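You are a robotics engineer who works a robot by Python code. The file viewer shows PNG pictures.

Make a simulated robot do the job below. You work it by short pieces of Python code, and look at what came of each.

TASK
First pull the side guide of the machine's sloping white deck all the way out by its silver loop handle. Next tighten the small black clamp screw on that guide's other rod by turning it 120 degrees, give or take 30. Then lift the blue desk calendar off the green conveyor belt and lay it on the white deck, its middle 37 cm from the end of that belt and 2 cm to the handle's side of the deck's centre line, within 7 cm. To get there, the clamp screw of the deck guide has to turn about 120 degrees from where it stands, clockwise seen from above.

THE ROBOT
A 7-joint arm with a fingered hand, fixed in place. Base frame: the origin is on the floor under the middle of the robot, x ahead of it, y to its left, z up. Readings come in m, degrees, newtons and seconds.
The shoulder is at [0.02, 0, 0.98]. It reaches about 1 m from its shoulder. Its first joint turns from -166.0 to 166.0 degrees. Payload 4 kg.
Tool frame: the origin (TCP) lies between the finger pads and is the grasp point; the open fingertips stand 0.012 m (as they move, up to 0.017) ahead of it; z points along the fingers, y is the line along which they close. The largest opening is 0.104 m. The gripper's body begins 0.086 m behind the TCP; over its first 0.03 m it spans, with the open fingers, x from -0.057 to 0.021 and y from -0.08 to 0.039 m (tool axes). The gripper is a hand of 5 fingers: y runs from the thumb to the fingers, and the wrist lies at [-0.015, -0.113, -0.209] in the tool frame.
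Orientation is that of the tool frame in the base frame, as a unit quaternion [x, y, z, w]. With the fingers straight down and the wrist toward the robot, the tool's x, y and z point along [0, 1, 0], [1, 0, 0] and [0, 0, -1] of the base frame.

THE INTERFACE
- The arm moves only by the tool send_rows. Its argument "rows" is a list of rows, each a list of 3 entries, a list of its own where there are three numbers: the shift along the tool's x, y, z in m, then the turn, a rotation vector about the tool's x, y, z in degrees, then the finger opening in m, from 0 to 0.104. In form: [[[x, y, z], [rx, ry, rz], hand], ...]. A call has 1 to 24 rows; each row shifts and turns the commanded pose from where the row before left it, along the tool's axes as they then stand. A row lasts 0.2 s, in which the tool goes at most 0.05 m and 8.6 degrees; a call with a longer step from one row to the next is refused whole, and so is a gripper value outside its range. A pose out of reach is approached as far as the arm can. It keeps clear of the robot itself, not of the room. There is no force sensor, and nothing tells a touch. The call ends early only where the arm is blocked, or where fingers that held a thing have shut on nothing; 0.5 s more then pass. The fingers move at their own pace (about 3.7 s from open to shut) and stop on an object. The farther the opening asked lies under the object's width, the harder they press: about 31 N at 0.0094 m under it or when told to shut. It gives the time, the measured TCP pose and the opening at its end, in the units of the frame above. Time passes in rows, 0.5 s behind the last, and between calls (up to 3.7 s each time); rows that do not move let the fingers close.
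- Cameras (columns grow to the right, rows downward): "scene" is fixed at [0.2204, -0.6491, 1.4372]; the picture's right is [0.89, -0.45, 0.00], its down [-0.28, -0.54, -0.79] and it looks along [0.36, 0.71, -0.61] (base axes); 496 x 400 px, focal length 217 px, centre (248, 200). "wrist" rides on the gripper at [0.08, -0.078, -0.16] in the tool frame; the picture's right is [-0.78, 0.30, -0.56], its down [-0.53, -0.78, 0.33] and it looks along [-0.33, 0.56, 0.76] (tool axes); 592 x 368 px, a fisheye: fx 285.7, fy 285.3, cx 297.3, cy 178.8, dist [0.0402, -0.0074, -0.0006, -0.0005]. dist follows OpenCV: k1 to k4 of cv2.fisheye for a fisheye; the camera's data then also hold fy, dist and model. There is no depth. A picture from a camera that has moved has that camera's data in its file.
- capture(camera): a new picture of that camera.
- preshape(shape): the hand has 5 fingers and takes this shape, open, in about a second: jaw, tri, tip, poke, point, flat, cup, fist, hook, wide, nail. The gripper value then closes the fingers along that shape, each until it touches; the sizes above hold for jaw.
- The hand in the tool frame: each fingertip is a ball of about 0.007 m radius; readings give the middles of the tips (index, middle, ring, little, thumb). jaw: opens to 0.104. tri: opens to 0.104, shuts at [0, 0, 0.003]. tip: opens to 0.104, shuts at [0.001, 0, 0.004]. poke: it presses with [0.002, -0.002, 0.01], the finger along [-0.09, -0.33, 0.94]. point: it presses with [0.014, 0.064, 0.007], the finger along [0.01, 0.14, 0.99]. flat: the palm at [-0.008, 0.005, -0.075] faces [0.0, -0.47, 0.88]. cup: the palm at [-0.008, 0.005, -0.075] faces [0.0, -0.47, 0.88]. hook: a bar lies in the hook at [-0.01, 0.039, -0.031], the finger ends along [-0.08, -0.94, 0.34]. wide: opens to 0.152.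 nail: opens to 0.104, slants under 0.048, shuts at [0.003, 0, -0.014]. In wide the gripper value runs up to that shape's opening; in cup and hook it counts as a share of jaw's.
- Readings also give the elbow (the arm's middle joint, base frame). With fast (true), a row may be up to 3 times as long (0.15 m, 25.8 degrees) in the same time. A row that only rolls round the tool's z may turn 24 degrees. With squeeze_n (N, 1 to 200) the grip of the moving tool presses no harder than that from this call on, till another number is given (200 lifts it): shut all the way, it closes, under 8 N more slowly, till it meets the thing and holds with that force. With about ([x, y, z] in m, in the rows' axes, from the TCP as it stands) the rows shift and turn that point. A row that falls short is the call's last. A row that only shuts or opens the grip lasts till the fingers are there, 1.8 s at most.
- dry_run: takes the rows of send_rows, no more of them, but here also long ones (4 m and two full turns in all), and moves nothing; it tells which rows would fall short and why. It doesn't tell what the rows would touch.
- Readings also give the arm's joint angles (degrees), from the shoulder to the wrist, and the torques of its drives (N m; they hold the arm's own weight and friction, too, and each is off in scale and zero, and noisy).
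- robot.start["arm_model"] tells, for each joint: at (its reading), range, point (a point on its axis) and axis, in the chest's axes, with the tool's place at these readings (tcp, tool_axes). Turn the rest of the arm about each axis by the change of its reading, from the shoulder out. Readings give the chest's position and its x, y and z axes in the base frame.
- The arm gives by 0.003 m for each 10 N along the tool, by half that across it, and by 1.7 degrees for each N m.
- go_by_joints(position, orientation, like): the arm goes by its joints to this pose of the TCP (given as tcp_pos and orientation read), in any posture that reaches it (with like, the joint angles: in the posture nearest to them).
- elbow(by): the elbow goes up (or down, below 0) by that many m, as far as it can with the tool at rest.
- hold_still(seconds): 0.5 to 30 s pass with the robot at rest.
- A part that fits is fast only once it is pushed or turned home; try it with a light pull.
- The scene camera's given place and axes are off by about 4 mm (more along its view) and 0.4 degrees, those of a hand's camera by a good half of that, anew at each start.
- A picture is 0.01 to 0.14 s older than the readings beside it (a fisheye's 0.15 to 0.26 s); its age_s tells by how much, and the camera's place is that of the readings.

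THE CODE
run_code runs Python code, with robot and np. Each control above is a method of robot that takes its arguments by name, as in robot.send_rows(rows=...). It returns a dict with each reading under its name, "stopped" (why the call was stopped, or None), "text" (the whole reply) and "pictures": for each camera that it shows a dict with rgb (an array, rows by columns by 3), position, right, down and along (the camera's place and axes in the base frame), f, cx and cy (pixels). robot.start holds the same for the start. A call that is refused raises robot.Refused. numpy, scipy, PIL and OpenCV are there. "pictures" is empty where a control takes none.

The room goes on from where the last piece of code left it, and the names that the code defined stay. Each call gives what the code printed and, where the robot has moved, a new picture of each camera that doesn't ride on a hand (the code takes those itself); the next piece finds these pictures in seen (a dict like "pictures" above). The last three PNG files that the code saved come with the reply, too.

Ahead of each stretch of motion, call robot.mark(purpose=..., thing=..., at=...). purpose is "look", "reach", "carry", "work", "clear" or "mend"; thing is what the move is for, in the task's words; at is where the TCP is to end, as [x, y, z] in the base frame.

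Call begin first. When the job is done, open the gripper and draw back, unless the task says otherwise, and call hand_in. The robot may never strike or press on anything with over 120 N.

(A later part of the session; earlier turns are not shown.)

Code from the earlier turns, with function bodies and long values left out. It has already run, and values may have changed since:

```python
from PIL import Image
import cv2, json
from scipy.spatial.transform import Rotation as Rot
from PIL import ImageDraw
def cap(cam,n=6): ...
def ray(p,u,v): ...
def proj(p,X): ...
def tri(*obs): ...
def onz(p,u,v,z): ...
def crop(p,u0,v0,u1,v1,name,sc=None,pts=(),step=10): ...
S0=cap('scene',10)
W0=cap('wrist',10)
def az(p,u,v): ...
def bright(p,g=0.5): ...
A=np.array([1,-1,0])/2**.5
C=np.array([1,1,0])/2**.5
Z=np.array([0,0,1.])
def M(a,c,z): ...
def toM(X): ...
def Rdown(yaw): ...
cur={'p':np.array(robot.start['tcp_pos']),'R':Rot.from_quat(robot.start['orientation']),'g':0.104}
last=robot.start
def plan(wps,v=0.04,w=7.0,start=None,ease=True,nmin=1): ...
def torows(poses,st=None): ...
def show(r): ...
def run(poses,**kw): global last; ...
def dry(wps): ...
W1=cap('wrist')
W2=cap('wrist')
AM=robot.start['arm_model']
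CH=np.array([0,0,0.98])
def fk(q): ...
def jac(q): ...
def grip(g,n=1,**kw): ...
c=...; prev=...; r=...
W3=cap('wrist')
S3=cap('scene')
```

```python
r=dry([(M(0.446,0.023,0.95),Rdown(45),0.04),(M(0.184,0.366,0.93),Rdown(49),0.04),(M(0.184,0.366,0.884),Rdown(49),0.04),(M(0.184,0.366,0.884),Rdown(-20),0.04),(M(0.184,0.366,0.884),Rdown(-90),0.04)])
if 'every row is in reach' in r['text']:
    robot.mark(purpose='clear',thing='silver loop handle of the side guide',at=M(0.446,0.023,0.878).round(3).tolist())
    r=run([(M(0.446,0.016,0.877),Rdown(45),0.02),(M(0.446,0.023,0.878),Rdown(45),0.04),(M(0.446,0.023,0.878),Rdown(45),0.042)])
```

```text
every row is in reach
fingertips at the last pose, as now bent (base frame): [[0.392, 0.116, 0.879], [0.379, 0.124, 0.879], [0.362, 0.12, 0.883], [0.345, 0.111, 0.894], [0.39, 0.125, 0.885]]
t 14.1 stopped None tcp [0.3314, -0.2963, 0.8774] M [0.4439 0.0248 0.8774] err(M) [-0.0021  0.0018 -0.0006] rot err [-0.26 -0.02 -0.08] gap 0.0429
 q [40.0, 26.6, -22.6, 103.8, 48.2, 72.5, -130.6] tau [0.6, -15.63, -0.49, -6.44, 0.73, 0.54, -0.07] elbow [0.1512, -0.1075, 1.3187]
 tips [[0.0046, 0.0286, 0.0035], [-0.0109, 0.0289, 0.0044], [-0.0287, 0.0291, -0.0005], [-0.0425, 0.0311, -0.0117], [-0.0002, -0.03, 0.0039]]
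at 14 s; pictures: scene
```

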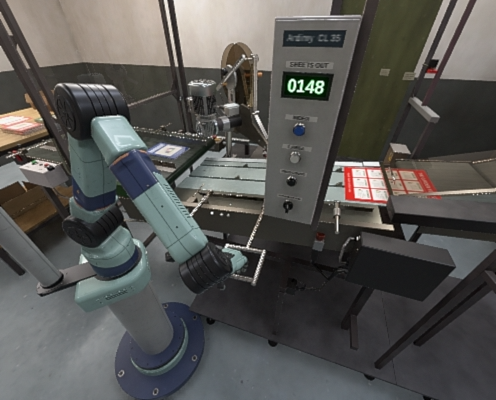

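```python
robot.mark(purpose='reach',thing='small black clamp screw',at=M(0.184,0.366,0.884).round(3).tolist())
ps=plan([(M(0.446,0.023,0.92),Rdown(45),0.042),(M(0.40,0.07,0.96),Rdown(45),0.042),(M(0.23,0.30,0.96),Rdown(48),0.042),(M(0.184,0.365,0.922),Rdown(49),0.042)],v=0.035)
print([toM(p[0]).tolist() for p in ps])
r=run(ps)
W4=cap('wrist'); S4=cap('scene')
crop(W4,0,0,592,368,'a.png',step=20,pts=[M(0.187,0.366,0.881),r['tcp_pos']])
crop(bright(W4,0.7),220,190,330,300,'b.png',pts=[M(0.187,0.366,0.881)])
crop(S4,160,150,300,300,'c.png')
```

```text
[[0.446, 0.023, 0.8979], [0.4443, 0.0247, 0.9278], [0.4232, 0.0462, 0.9511], [0.3973, 0.0728, 0.96], [0.3753, 0.0975, 0.96], [0.3535, 0.1244, 0.96], [0.332, 0.1531, 0.96], [0.3108, 0.1829, 0.96], [0.29, 0.2131, 0.96], [0.2695, 0.2431, 0.96], [0.2495, 0.2723, 0.96], [0.2299, 0.3001, 0.96], [0.211, 0.3265, 0.9511], [0.1929, 0.3523, 0.9319], [0.184, 0.365, 0.922]]
t 17.7 stopped None tcp [0.3874, 0.1298, 0.9201] M [0.1822 0.3657 0.9201] err(M) [-0.0018  0.0007 -0.0019] rot err [-0.17  0.19  0.07] gap 0.042
 q [2.5, 0.6, 8.8, 126.6, 47.9, 33.3, -79.1] tau [0.44, -8.59, 0.65, -7.74, 0.58, -0.16, -0.09] elbow [0.0256, 0.0009, 1.3621]
 tips [[0.006, 0.0284, 0.0043], [-0.0109, 0.0277, 0.004], [-0.0287, 0.0291, -0.0005], [-0.0425, 0.0311, -0.0117], [-0.0003, -0.028, 0.0028]]
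a.png origin 0 0 scale 2
b.png origin 220 190 scale 10
c.png origin 160 150 scale 7
at 18 s; pictures: scene, a.png, b.png, c.png
```

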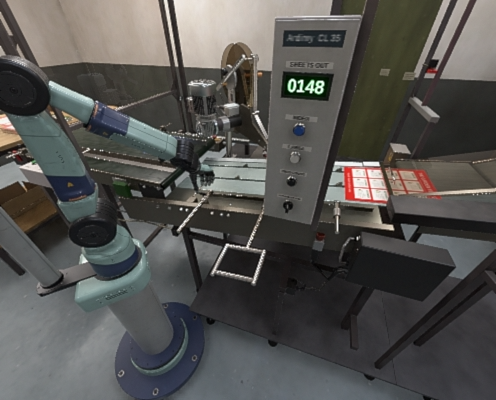

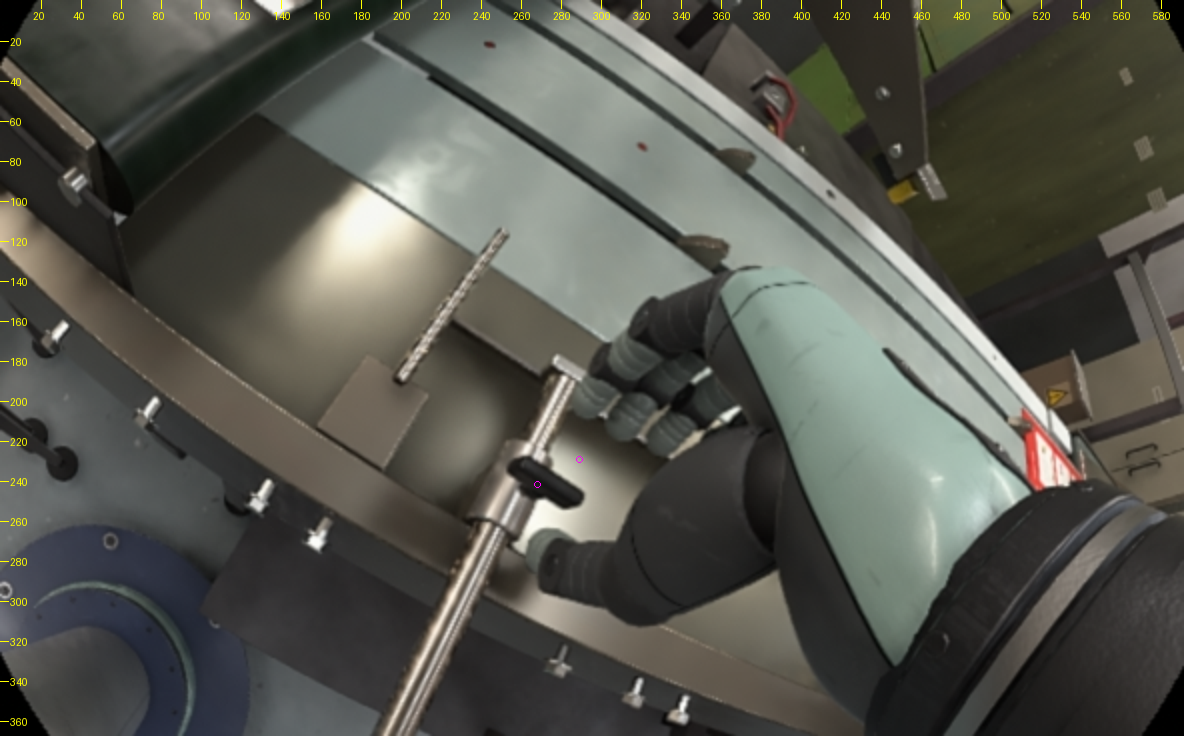

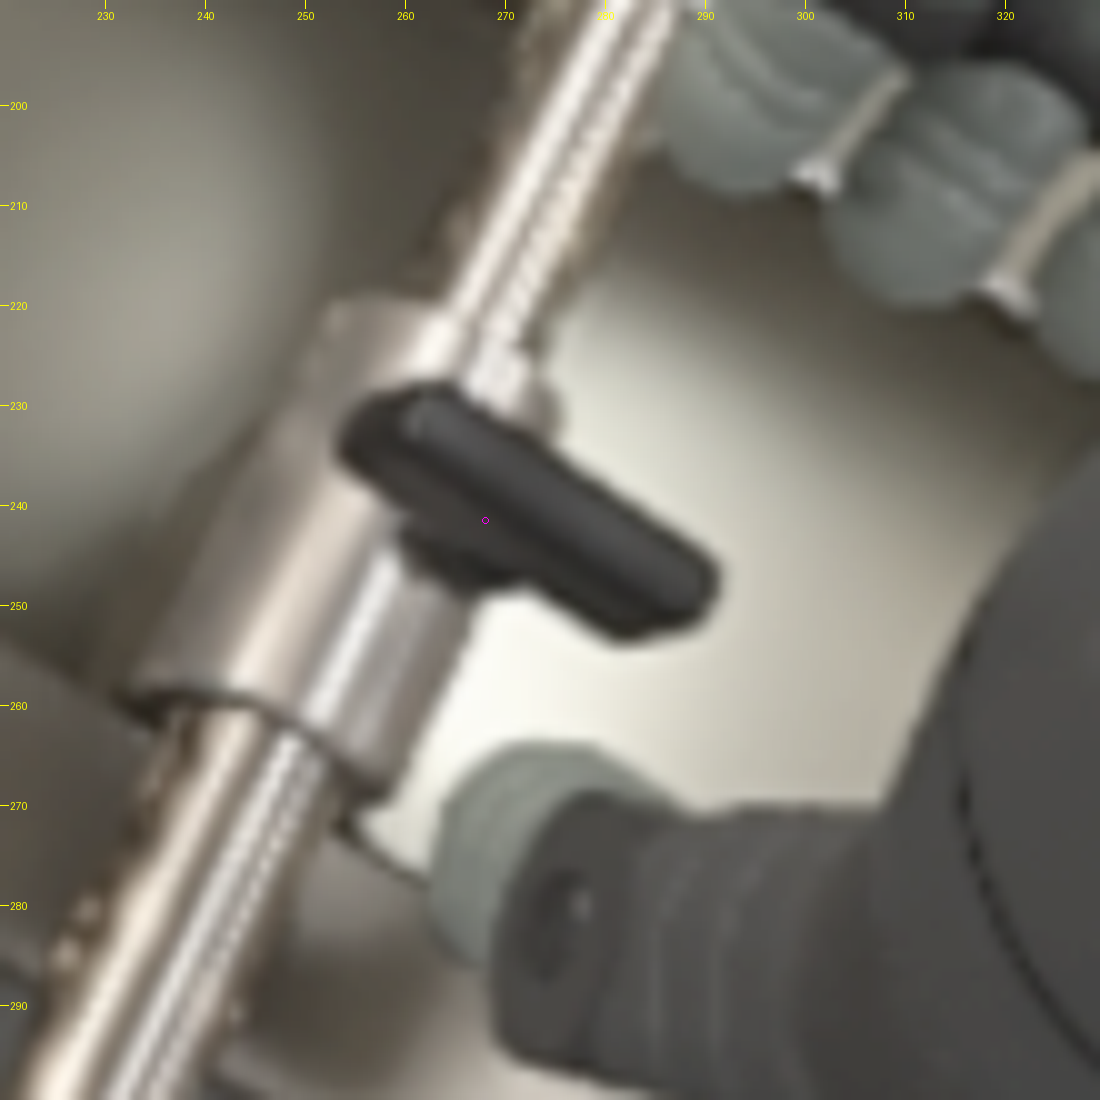

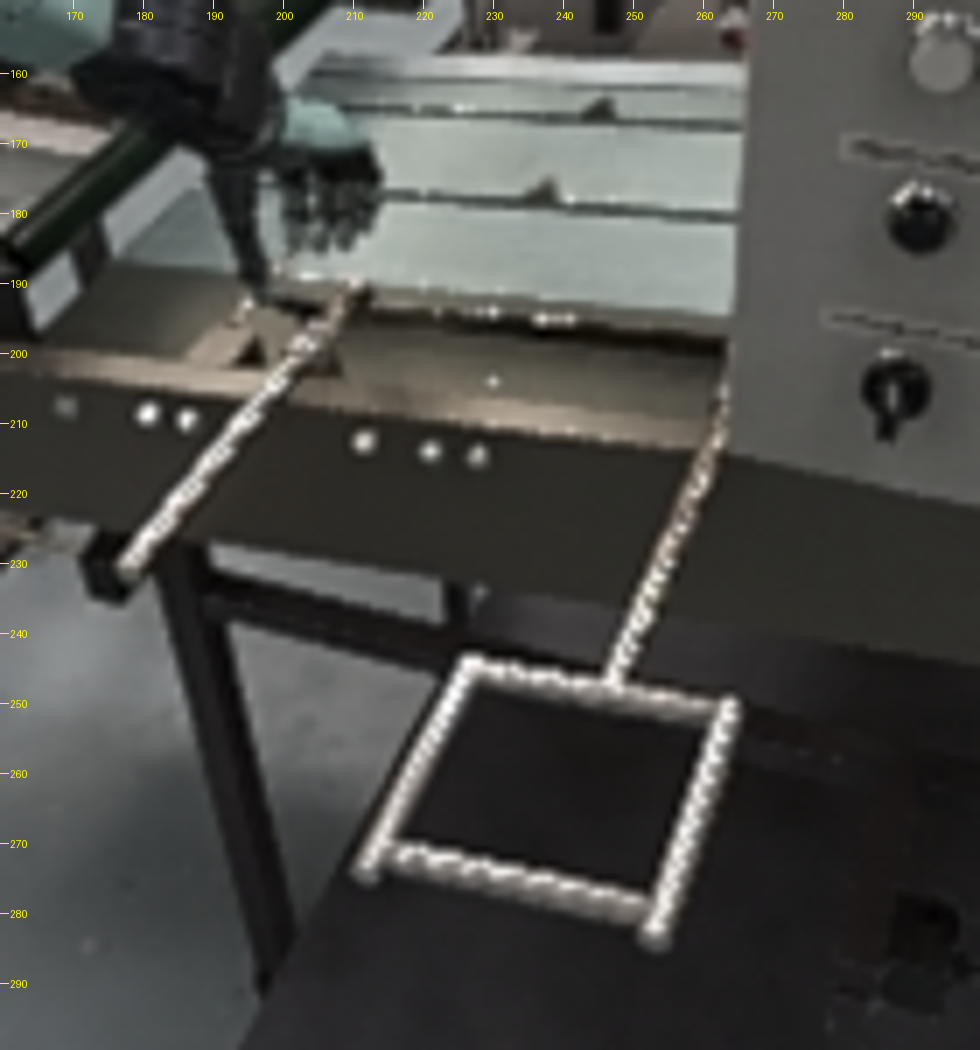

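```python
from scipy.optimize import least_squares
obs=[(W4,(-1,-1,1),(260,232.5)),(W4,(-1,1,1),(263.5,227.3)),(W4,(1,1,1),(292,246)),(W4,(1,-1,1),(289,251.5)),(W4,(1,-1,-1),(281.5,254.3)),(W4,(-1,-1,-1),(252.7,235)),
(W1,(-1,1,1),(208.5,146)),(W1,(1,1,1),(227.7,151.2)),(W1,(1,-1,1),(226.8,155)),(W1,(1,-1,-1),(224.5,158.7)),(W1,(-1,-1,-1),(205.7,153)),(S0,(0,0,0),(202.9,192.9))]
def box(x,s):
    R=Rot.from_euler('y',-x[4],degrees=True)*Rot.from_euler('z',x[3],degrees=True)
    return M(*(x[:3]+R.apply(np.array(s)*x[5:8]/2)))
f=least_squares(lambda x:np.concatenate([proj(p,box(x,s))-q for p,s,q in obs]),[0.187,0.366,0.881,5,0,0.03,0.007,0.012],x_scale=[.01,.01,.01,10,10,.01,.01,.01])
print(f.x.round(4),f.fun.round(1))
print('sleeve', toM(tri((W4,244.5,265),(W1,207.5,172.5))[0]), 'bracket',toM(tri((W4,277,177),(W1,218.5,93))[0]))
print('rod', [toM(onz(W4,*q,z)).tolist() for q in [(227,299),(278,200),(200,360)] for z in (0.853,0.858)])
print('dot1',toM(tri((W4,320,72),(W1,225.5,41.5),(W0,244.5,138.7))[0]),'dot2',toM(tri((W4,243.5,21),(W1,160.5,22.5),(S0,204,170))[0]))
for t in last['fingertips']: print(proj(W4,np.array(last['tcp_pos'])+Rot.from_quat(last['orientation']).apply(t)).round(1))
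```

```text
[ 0.1887  0.3669  0.8837 -1.031   1.7456  0.0286  0.0051  0.0135] [-0.5  0.  -1.1 -0.3 -0.7  0.5 -0.1  0.4 -1.  -0.1 -0.3  0.8  1.8 -1.
  0.9 -0.3  1.2 -1.1  0.5 -1.   1.4 -1.   0.3  0. ]
sleeve [0.1899 0.3495 0.8427] bracket [0.1203 0.2915 1.0816]
rod [[0.1869, 0.3143, 0.853], [0.1853, 0.3136, 0.858], [0.1888, 0.42, 0.853], [0.187, 0.4169, 0.858], [0.1889, 0.2598, 0.853], [0.1872, 0.2603, 0.858]]
dot1 [0.1679 0.6933 0.8099] dot2 [0.0125 0.6905 0.7916]
[291.9 193.1]
[309.4 205.3]
[330.9 213.8]
[354.  216.8]
[274.  267.2]
at 18 s; pictures: none, as the robot has not moved
```

```python
robot.mark(purpose='reach',thing='small black clamp screw',at=M(0.186,0.366,0.887).round(3).tolist())
r=run(plan([(M(0.1862,0.366,0.887),Rdown(45),0.026)],v=0.012))
W5=cap('wrist')
crop(bright(W5,0.7),230,170,350,290,'a.png',pts=[M(0.1885,0.3665,0.883)])
r=grip(0.0,1)
W6=cap('wrist')
crop(bright(W6,0.7),230,170,350,290,'b.png',pts=[M(0.1885,0.3665,0.883)])
```

```text
t 18.8 stopped None tcp [0.3917, 0.1298, 0.885] M [0.1852 0.3688 0.885 ] err(M) [-0.001   0.0028 -0.002 ] rot err [-0.08  0.41  0.18] gap 0.0246
 q [2.2, 4.7, 9.6, 129.3, 55.4, 25.8, -84.4] tau [-0.13, -8.86, 0.87, -6.81, 0.49, -0.03, -0.03] elbow [0.053, -0.001, 1.3587]
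 tips [[0.0071, 0.0162, 0.0029], [-0.011, 0.0178, 0.0028], [-0.0278, 0.0212, 0.0002], [-0.0418, 0.0221, -0.0116], [0.0011, -0.0137, 0.0013]]
a.png origin 230 170 scale 9
t 20.6 stopped None tcp [0.3913, 0.1301, 0.8852] M [0.1847 0.3687 0.8852] err(M) [-0.0015  0.0027 -0.0018] rot err [-0.08  0.41  0.18] gap 0.0042
 q [2.2, 4.7, 9.6, 129.4, 55.4, 25.9, -84.3] tau [1.13, -8.79, -0.12, -8.51, 0.31, -0.45, -0.12] elbow [0.053, -0.001, 1.3587]
 tips [[0.0054, 0.0095, 0.003], [-0.0122, 0.011, 0.0044], [-0.0283, 0.0039, -0.0003], [-0.042, 0.0065, -0.0121], [0.0003, -0.0081, 0.0013]]
b.png origin 230 170 scale 9
at 21 s; pictures: scene, a.png, b.png
```

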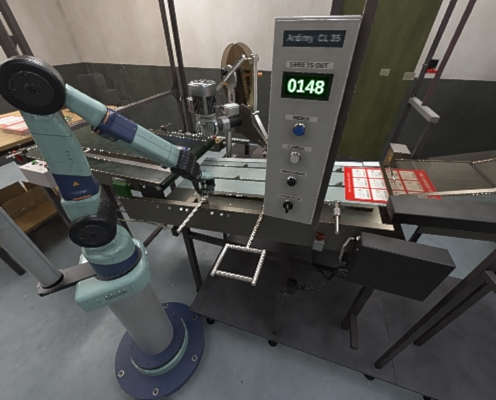

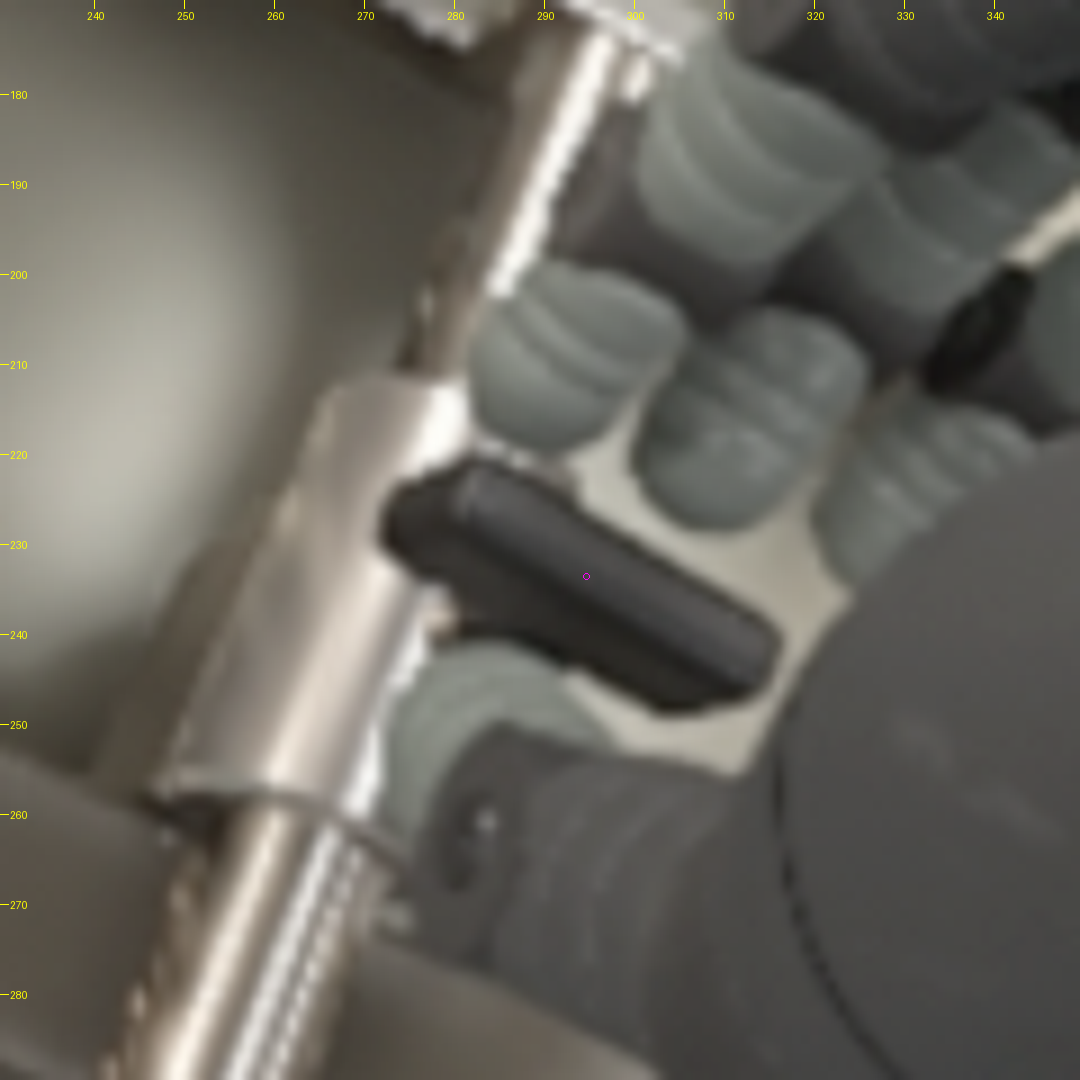

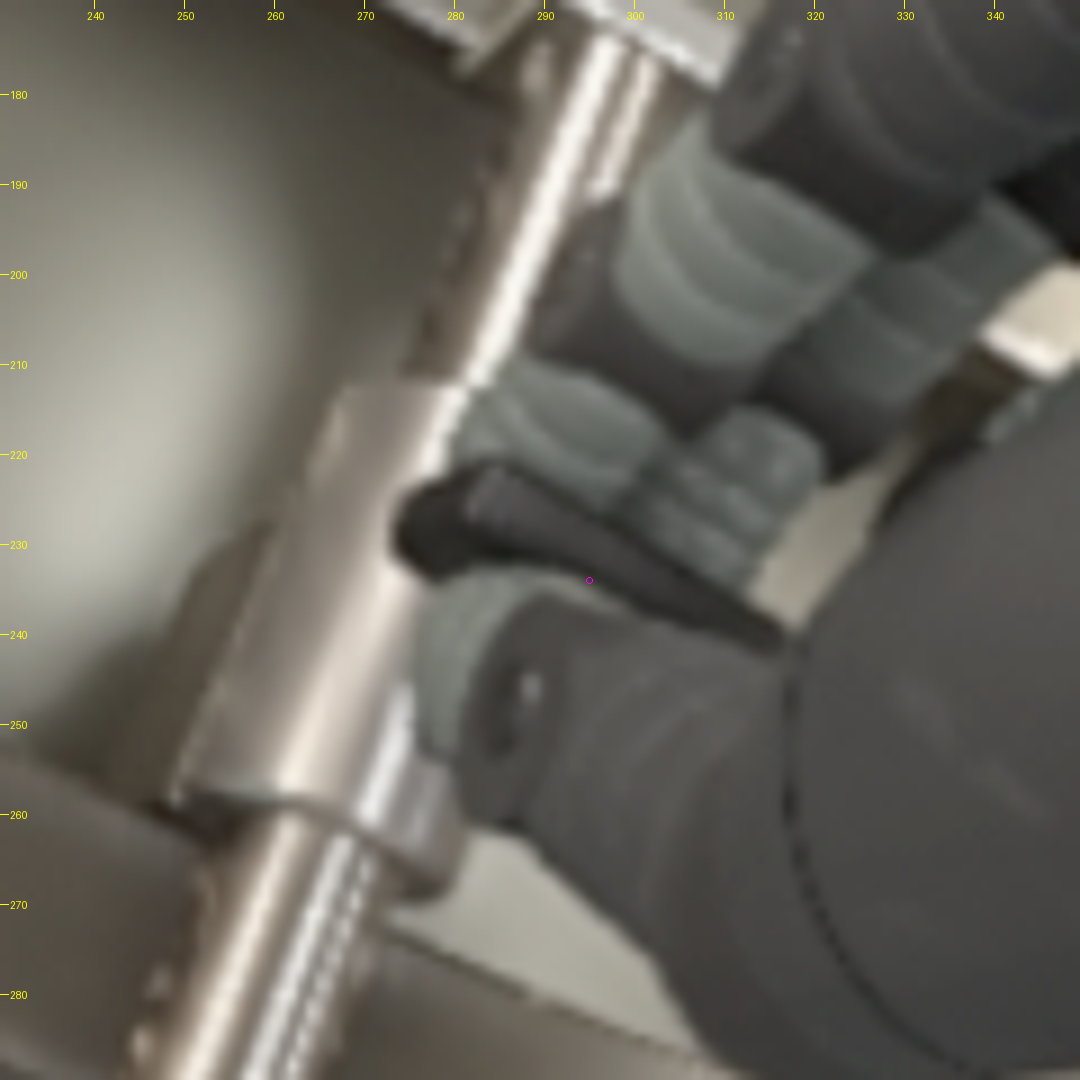

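```python
off=np.array([-0.003,0.001,0]); cen=cur['p']+cur['R'].apply(off)
wt=np.ones(19); wt[0]=wt[-1]=0.5; ang=np.cumsum(wt)/wt.sum()*122
ps=[(cen-Rdown(45-a).apply(off),Rdown(45-a),0.0) for a in ang]
robot.mark(purpose='work',thing='small black clamp screw, turned 120 degrees clockwise',at=ps[-1][0].round(3).tolist())
r=run(ps)
W7=cap('wrist'); S7=cap('scene')
crop(W7,0,0,592,368,'a.png',step=20)
crop(bright(W7,0.7),230,170,350,290,'b.png',pts=[M(0.1885,0.3665,0.883)])
crop(S7,100,100,300,300,'c.png')
```

```text
t 25.0 stopped None tcp [0.3983, 0.1308, 0.886] M [0.1892 0.3741 0.886 ] err(M) [-0.0008  0.0041 -0.001 ] rot err [-0.13  0.1  -0.21] gap 0.0037
 q [-31.9, 18.8, 3.9, 111.3, -37.7, 70.7, 132.2] tau [2.36, -13.61, -2.16, -4.84, -0.91, 1.97, 0.08] elbow [0.124, 0.0632, 1.3385]
 tips [[0.005, 0.0073, 0.0023], [-0.0094, 0.0121, 0.0051], [-0.0283, 0.0039, -0.0003], [-0.042, 0.0065, -0.0121], [-0.0027, -0.0079, 0.0023]]
a.png origin 0 0 scale 2
b.png origin 230 170 scale 9
c.png origin 100 100 scale 5
at 25 s; pictures: scene, a.png, b.png, c.png
```

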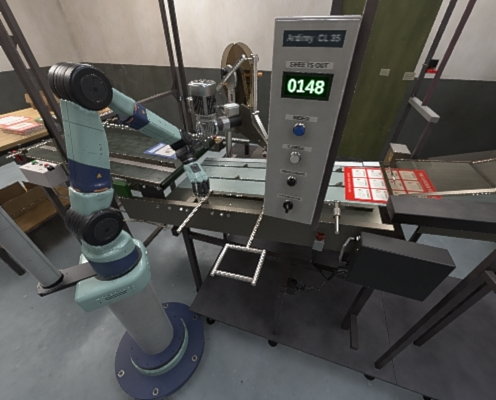

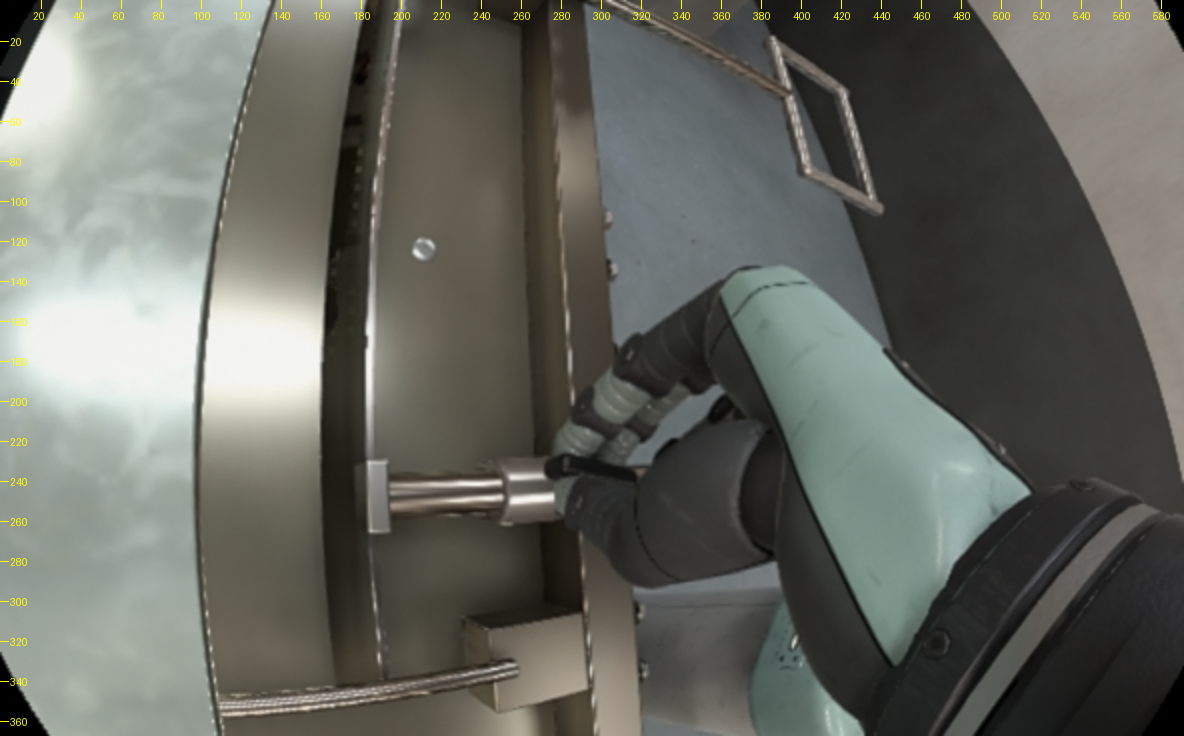

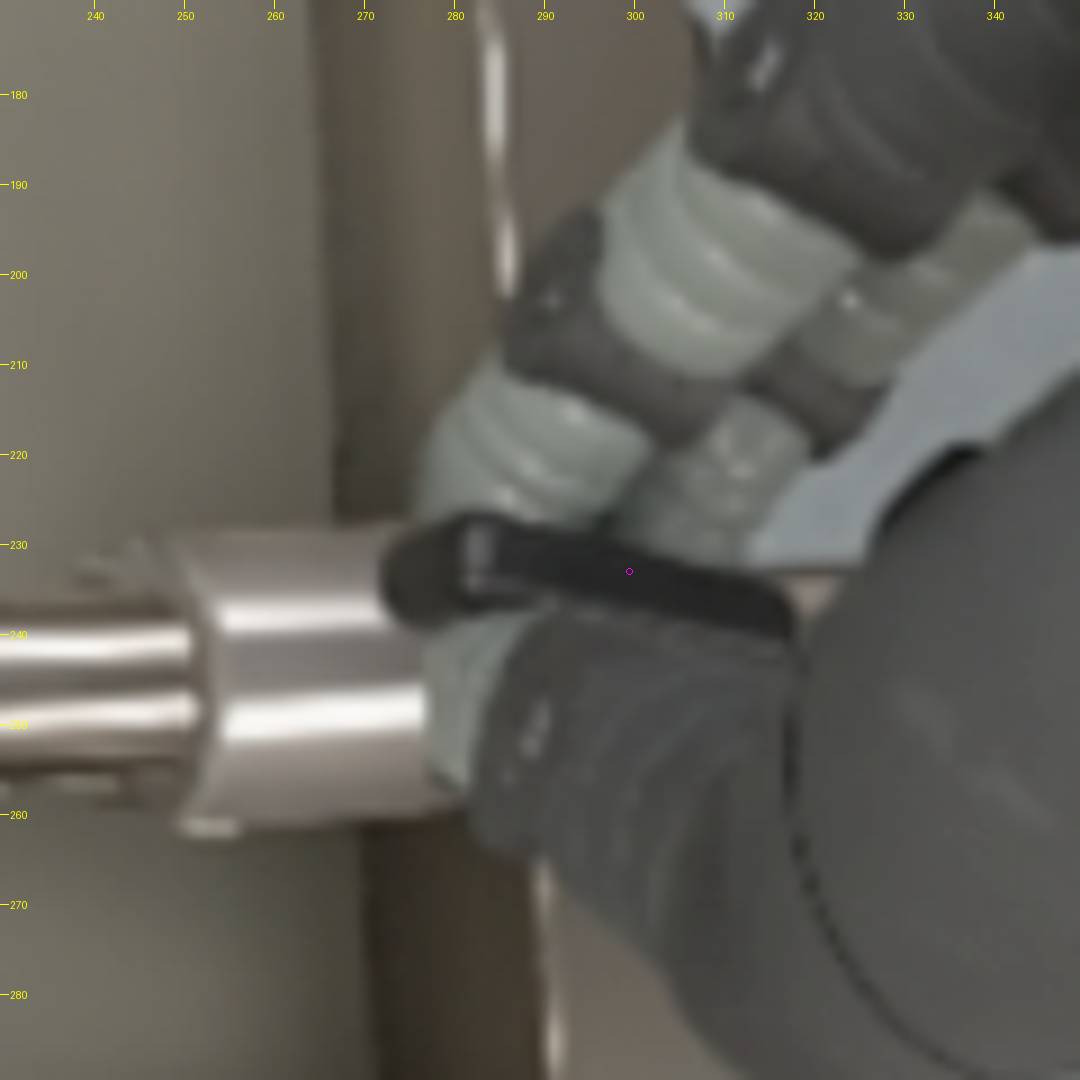

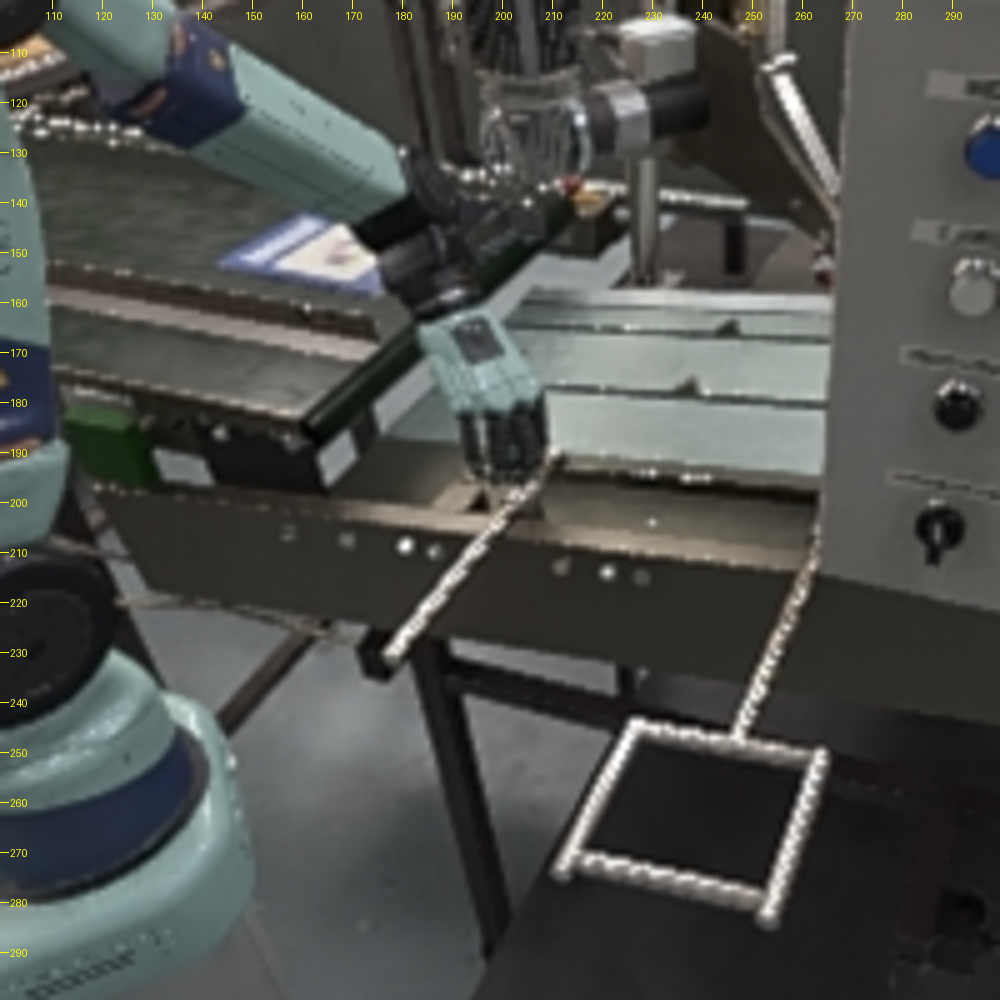

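```python
def ang(p,q1,q2,z):
    d=toM(onz(p,*q2,z))-toM(onz(p,*q1,z)); return np.degrees(np.arctan2(d[1],d[0])).round(1),np.linalg.norm(d).round(4)
print('before',ang(W5,(285,220.7),(315,238.5),0.89),ang(W6,(287,221),(316,238.3),0.89))
print('now',ang(W7,(284,226.3),(316,235),0.89))
print('rod now',ang(W7,(195,236),(248,236),0.855))
```

```text
before (np.float64(0.2), np.float64(0.026)) (np.float64(0.0), np.float64(0.0253))
now (np.float64(-106.9), np.float64(0.0261))
rod now (np.float64(-92.6), np.float64(0.0397))
at 25 s; pictures: none, as the robot has not moved
```

```python
ps=[(cen-Rdown(45-a).apply(off),Rdown(45-a),0.0) for a in (126,132,137)]
robot.mark(purpose='work',thing='small black clamp screw, turned 120 degrees clockwise',at=ps[-1][0].round(3).tolist())
r=run(ps)
W8=cap('wrist')
crop(bright(W8,0.7),230,170,350,290,'b.png',pts=[M(0.1885,0.3665,0.883)])
```

```text
t 26.3 stopped None tcp [0.4014, 0.1304, 0.8867] M [0.1916 0.376  0.8867] err(M) [ 0.0009  0.0063 -0.0003] rot err [-0.11  0.46 -0.4 ] gap 0.0033
 q [-31.8, 22.1, 2.1, 106.4, -31.3, 77.1, 139.9] tau [0.52, -14.36, 0.19, -3.43, 0.54, 2.31, -0.17] elbow [0.1403, 0.0754, 1.3309]
 tips [[0.0039, 0.0066, 0.0027], [-0.0139, 0.0113, 0.0036], [-0.0283, 0.0039, -0.0003], [-0.042, 0.0065, -0.0121], [-0.0028, -0.0088, 0.002]]
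b.png origin 230 170 scale 9
at 26 s; pictures: scene, b.png
```

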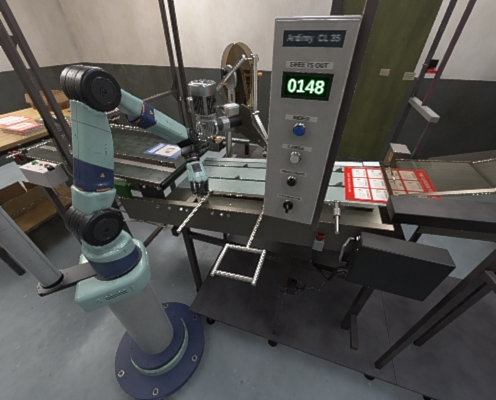

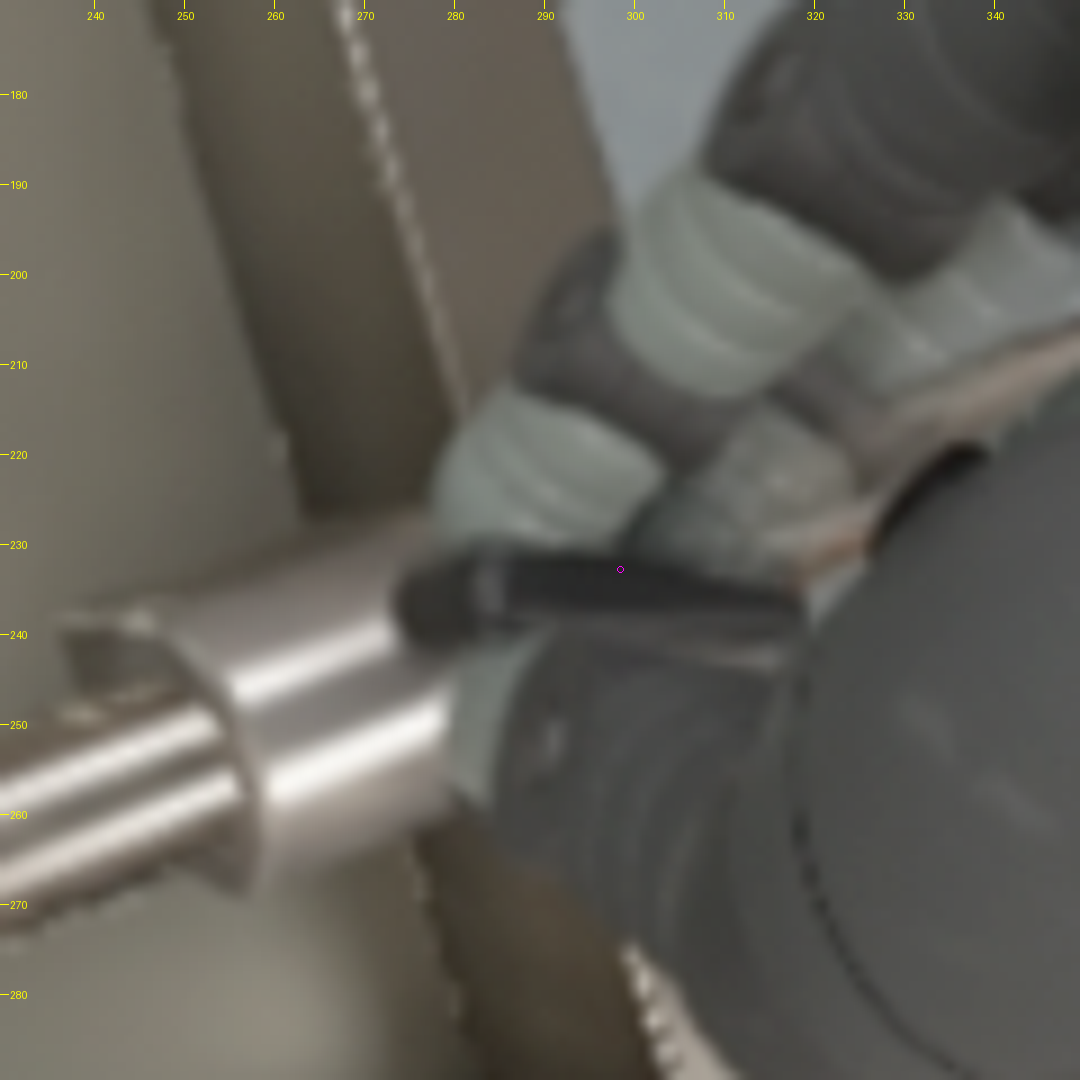

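```python
print('now',ang(W8,(286,229.3),(317,234.7),0.89))
for k,X in {'far_up':[0.314,0.7328,0.9047],'far_dn':[0.4549,0.5773,0.9058],'near_dn':[0.3446,0.4754,0.9018],'near_up':[0.2,0.6301,0.9043],'beltcorner':[0.2404,0.2704,0.8906],'estop':[0.6599,0.7291,0.8851],'lugf':[0.7183,0.3589,0.8303],'lugn':[0.6182,0.2602,0.8298],'bg':[0.3272,0.3684,0.9354],'lugf2':[1.0767,0.0077,0.8902],'lugn2':[0.9755,-0.094,0.8946],'red':[1.119,0.0229,0.8896]}.items(): print(k,toM(X))
def ortho(p,a0,a1,c0,c1,zf,name,res=0.001,grid=0.05):
    a=np.arange(a0,a1,res); c=np.arange(c1,c0,-res); aa,cc=np.meshgrid(a,c)
    X=aa[...,None]*A+cc[...,None]*C+zf(aa,cc)[...,None]*Z
    d=X-p['position']; x,y,z=d@p['right'],d@p['down'],d@p['along']
    if p.get('model')=='fisheye':
        r=np.hypot(x,y); t=np.arctan2(r,z); k=p['dist']; td=t*(1+k[0]*t**2+k[1]*t**4+k[2]*t**6+k[3]*t**8)
        u=p['cx']+p['f']*td*x/r; v=p['cy']+p['fy']*td*y/r
    else: u=p['cx']+p['f']*x/z; v=p['cy']+p['f']*y/z
    im=Image.fromarray(cv2.remap(p['rgb'],u.astype(np.float32),v.astype(np.float32),cv2.INTER_CUBIC)); dr=ImageDraw.Draw(im)
    for g in np.arange(np.ceil(a0/grid)*grid,a1,grid):
        dr.text(((g-a0)/res-10,2),'%.2f'%g,fill=(255,255,0))
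        for h in np.arange(np.ceil(c0/grid)*grid,c1,grid):
            x,y=(g-a0)/res,(c1-h)/res; dr.line([x-2,y,x+2,y],fill=(255,0,255)); dr.line([x,y-2,x,y+2],fill=(255,0,255))
    for h in np.arange(np.ceil(c0/grid)*grid,c1,grid): dr.text((2,(c1-h)/res-5),'%.2f'%h,fill=(255,255,0))
    im.save(name)
ortho(bright(W0,0.7),-0.5,0.3,0.3,1.05,lambda a,c:0.903+0*a,'a.png',res=0.0007)
deckz=lambda a,c=0:0.8105+0.1228*(a-0.168)
ortho(W0,-0.05,0.9,0.3,1.0,deckz,'b.png',res=0.0007)
crop(bright(W4,0.6),0,0,200,160,'c.png')
```

```text
now (np.float64(-117.0), np.float64(0.0254))
far_up [-0.2961  0.7402  0.9047]
far_dn [-0.0865  0.7299  0.9058]
near_dn [-0.0925  0.5798  0.9018]
near_up [-0.3041  0.587   0.9043]
beltcorner [-0.0212  0.3612  0.8906]
estop [-0.0489  0.9822  0.8851]
lugf [0.2541 0.7617 0.8303]
lugn [0.2531 0.6211 0.8298]
bg [-0.0291  0.4919  0.9354]
lugf2 [0.7559 0.7668 0.8902]
lugn2 [0.7563 0.6233 0.8946]
red [0.7751 0.8074 0.8896]
c.png origin 0 0 scale 6
at 26 s; pictures: a.png, b.png, c.png
```

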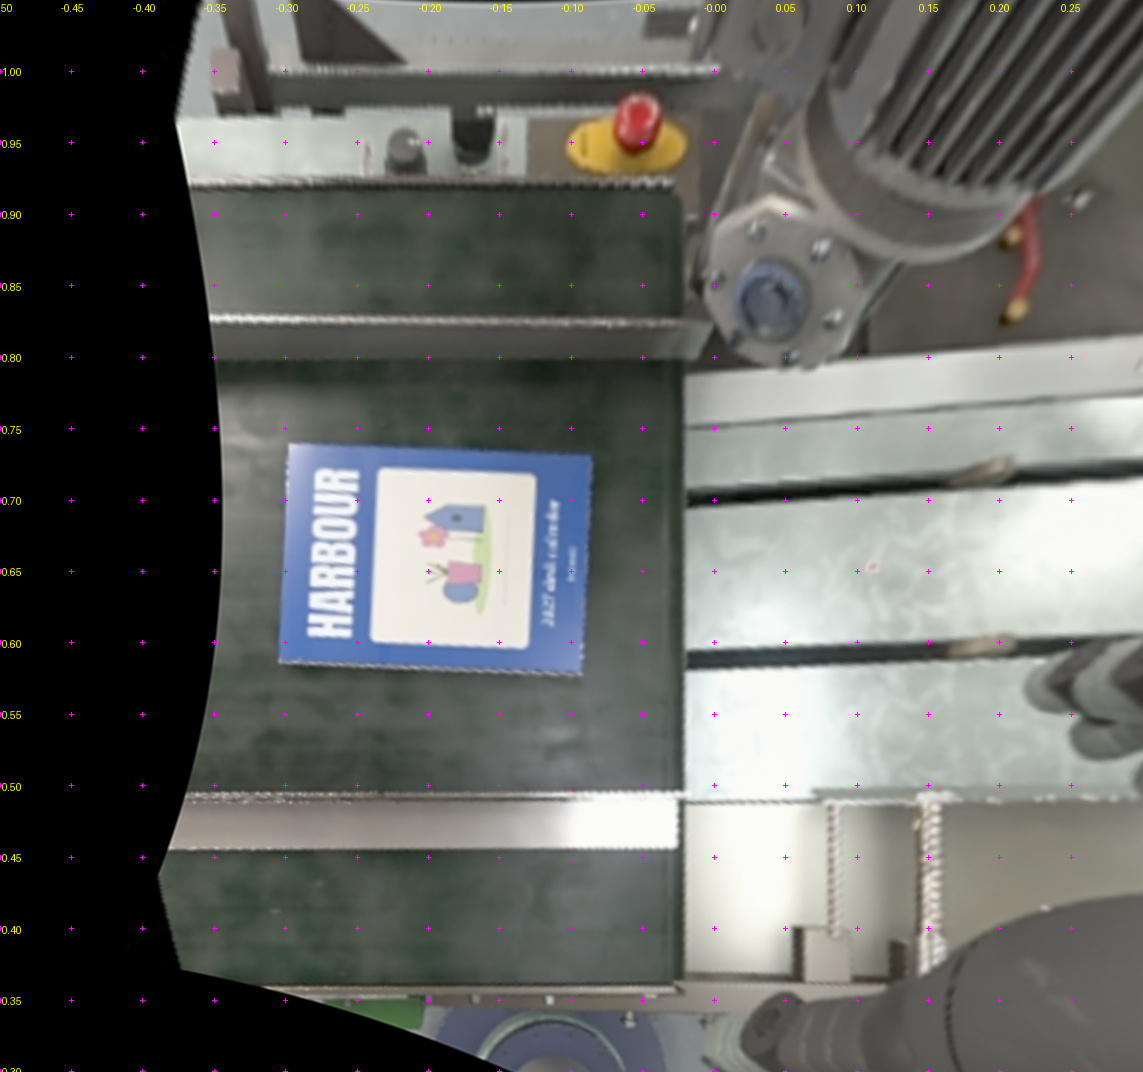

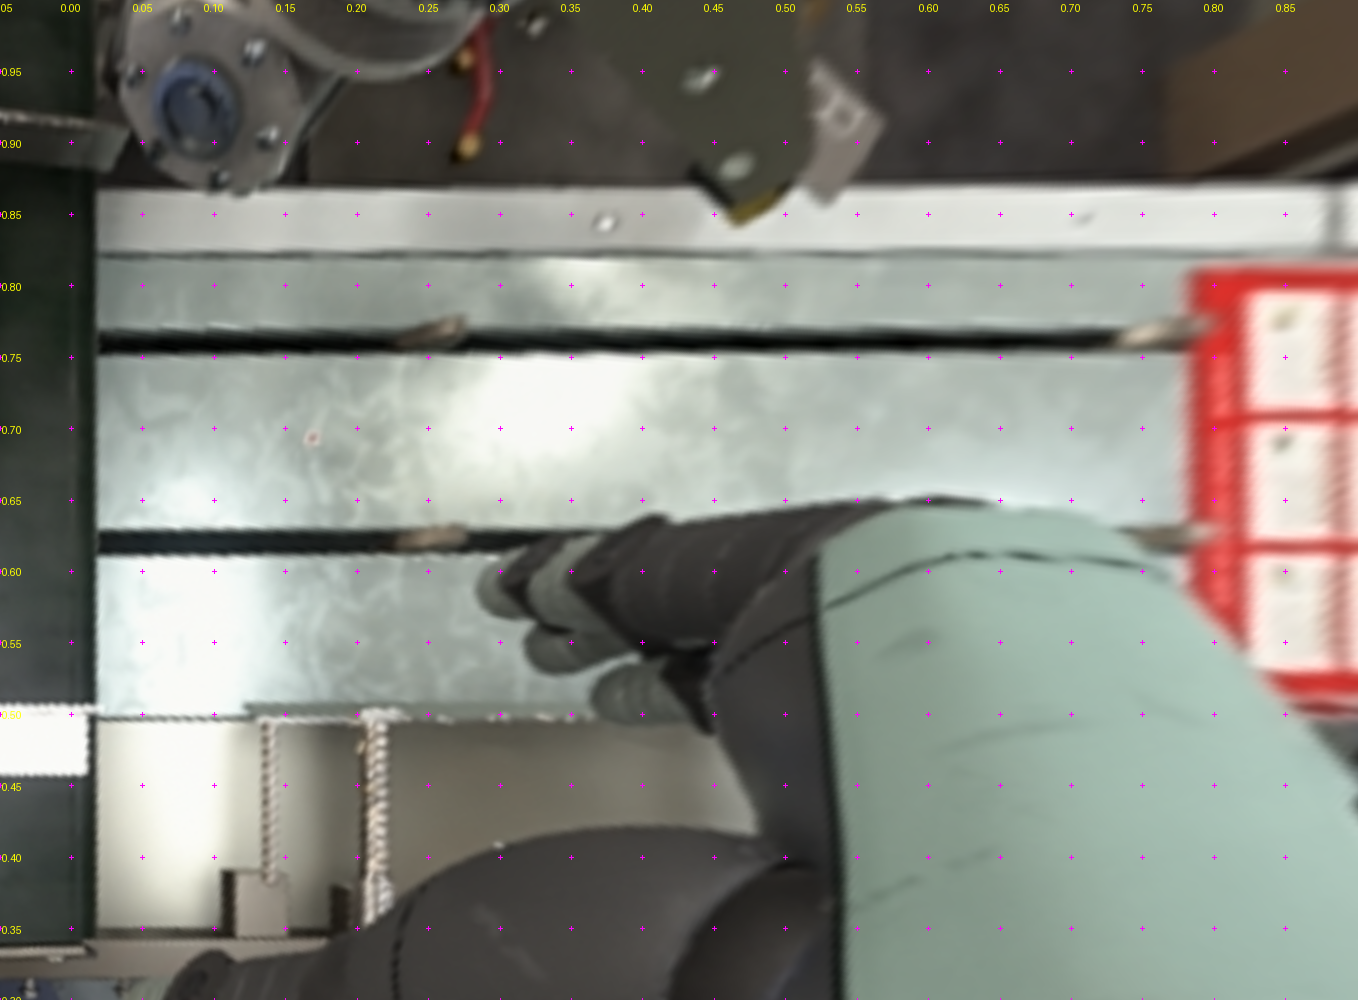

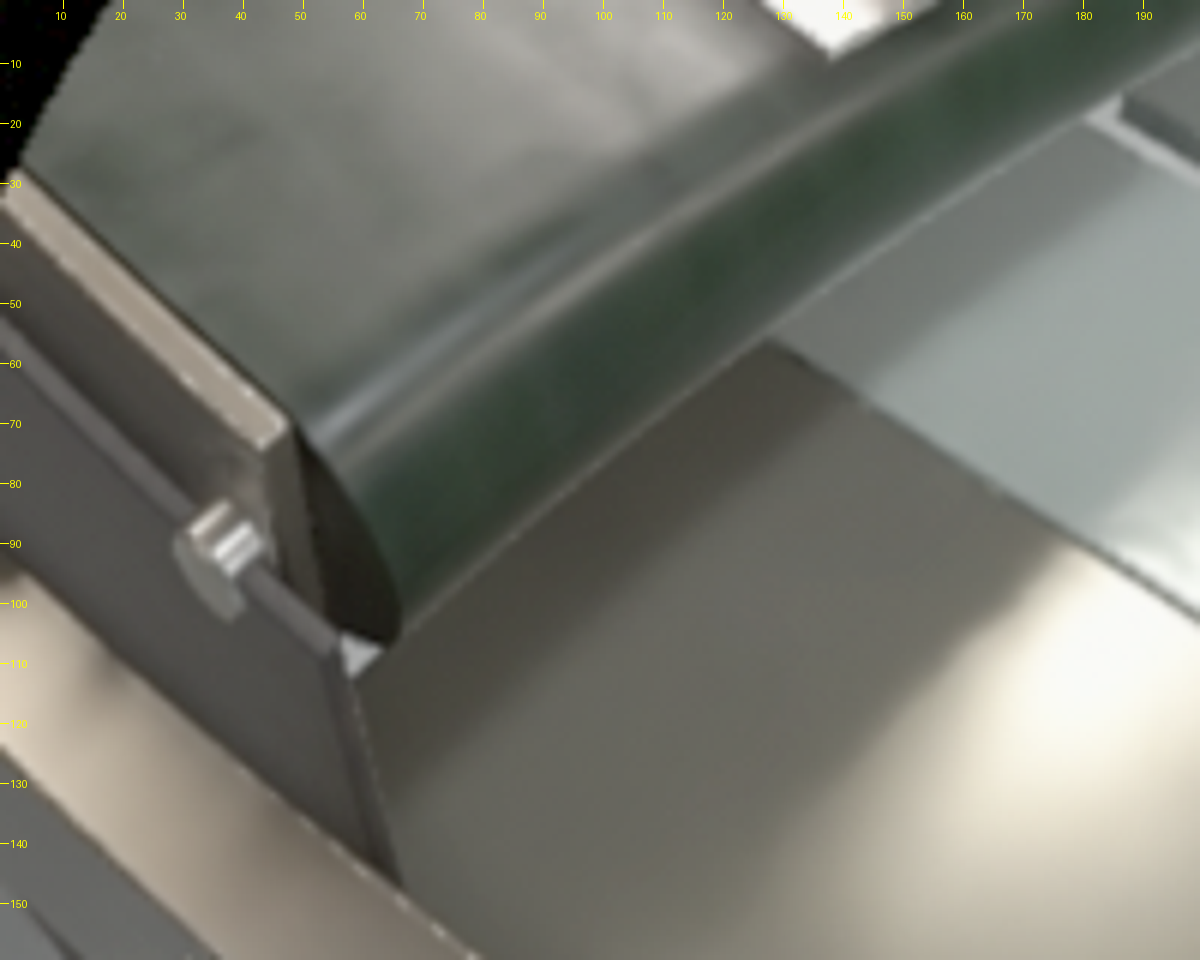

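```python
def T(*o): X,e=tri(*o); return toM(X).tolist(),e
print('gear centre',T((W0,192,66),(S0,203,128)))
print('yellow',T((W0,320,80),(W1,330,26),(W4,451,95)))
print('bolt1',T((W0,313.5,73.5),(W4,447,74.5)),'bolt2',T((W0,300.5,58.5),(W4,441,46)))
print('blade',T((W0,330,70),(W4,466,90),(W1,342,18)))
print('frame corner',T((W4,47,69),(W1,72,105),(W0,229.5,306.5)))
print('belt guide foot corner',T((W4,138,9),(W1,103,52),(W0,210.5,253.5)))
print('lug tips',T((W4,363,120),(W1,263,67.5),(W0,290.5,156)),T((W4,376.5,75.5),(W1,270,31),(W0,272,106.5)))
crop(bright(S0,0.6),170,30,280,170,'a.png')
crop(bright(W0,0.6),140,0,350,110,'b.png')
crop(bright(W0,0.7),90,165,170,215,'c.png',step=5)
```

```text
gear centre ([-0.0048, 0.7596, 1.0102], [0.0087, 0.0087])
yellow ([0.3879, 0.8012, 0.9202], [0.0012, 0.0035, 0.0032])
bolt1 ([0.3491, 0.8066, 0.9409], [0.0007, 0.0007]) bolt2 ([0.3045, 0.8366, 0.9601], [0.0018, 0.0018])
blade ([0.4033, 0.8143, 0.9513], [0.0025, 0.0008, 0.0031])
frame corner ([-0.0267, 0.3601, 0.8991], [0.0007, 0.0018, 0.0014])
belt guide foot corner ([-0.0252, 0.4574, 0.901], [0.0012, 0.0004, 0.0012])
lug tips ([0.2545, 0.6191, 0.8479], [0.0019, 0.0025, 0.0008]) ([0.2563, 0.7616, 0.8448], [0.0035, 0.0042, 0.0009])
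a.png origin 170 30 scale 7
b.png origin 140 0 scale 6
c.png origin 90 165 scale 17
at 26 s; pictures: a.png, b.png, c.png
```

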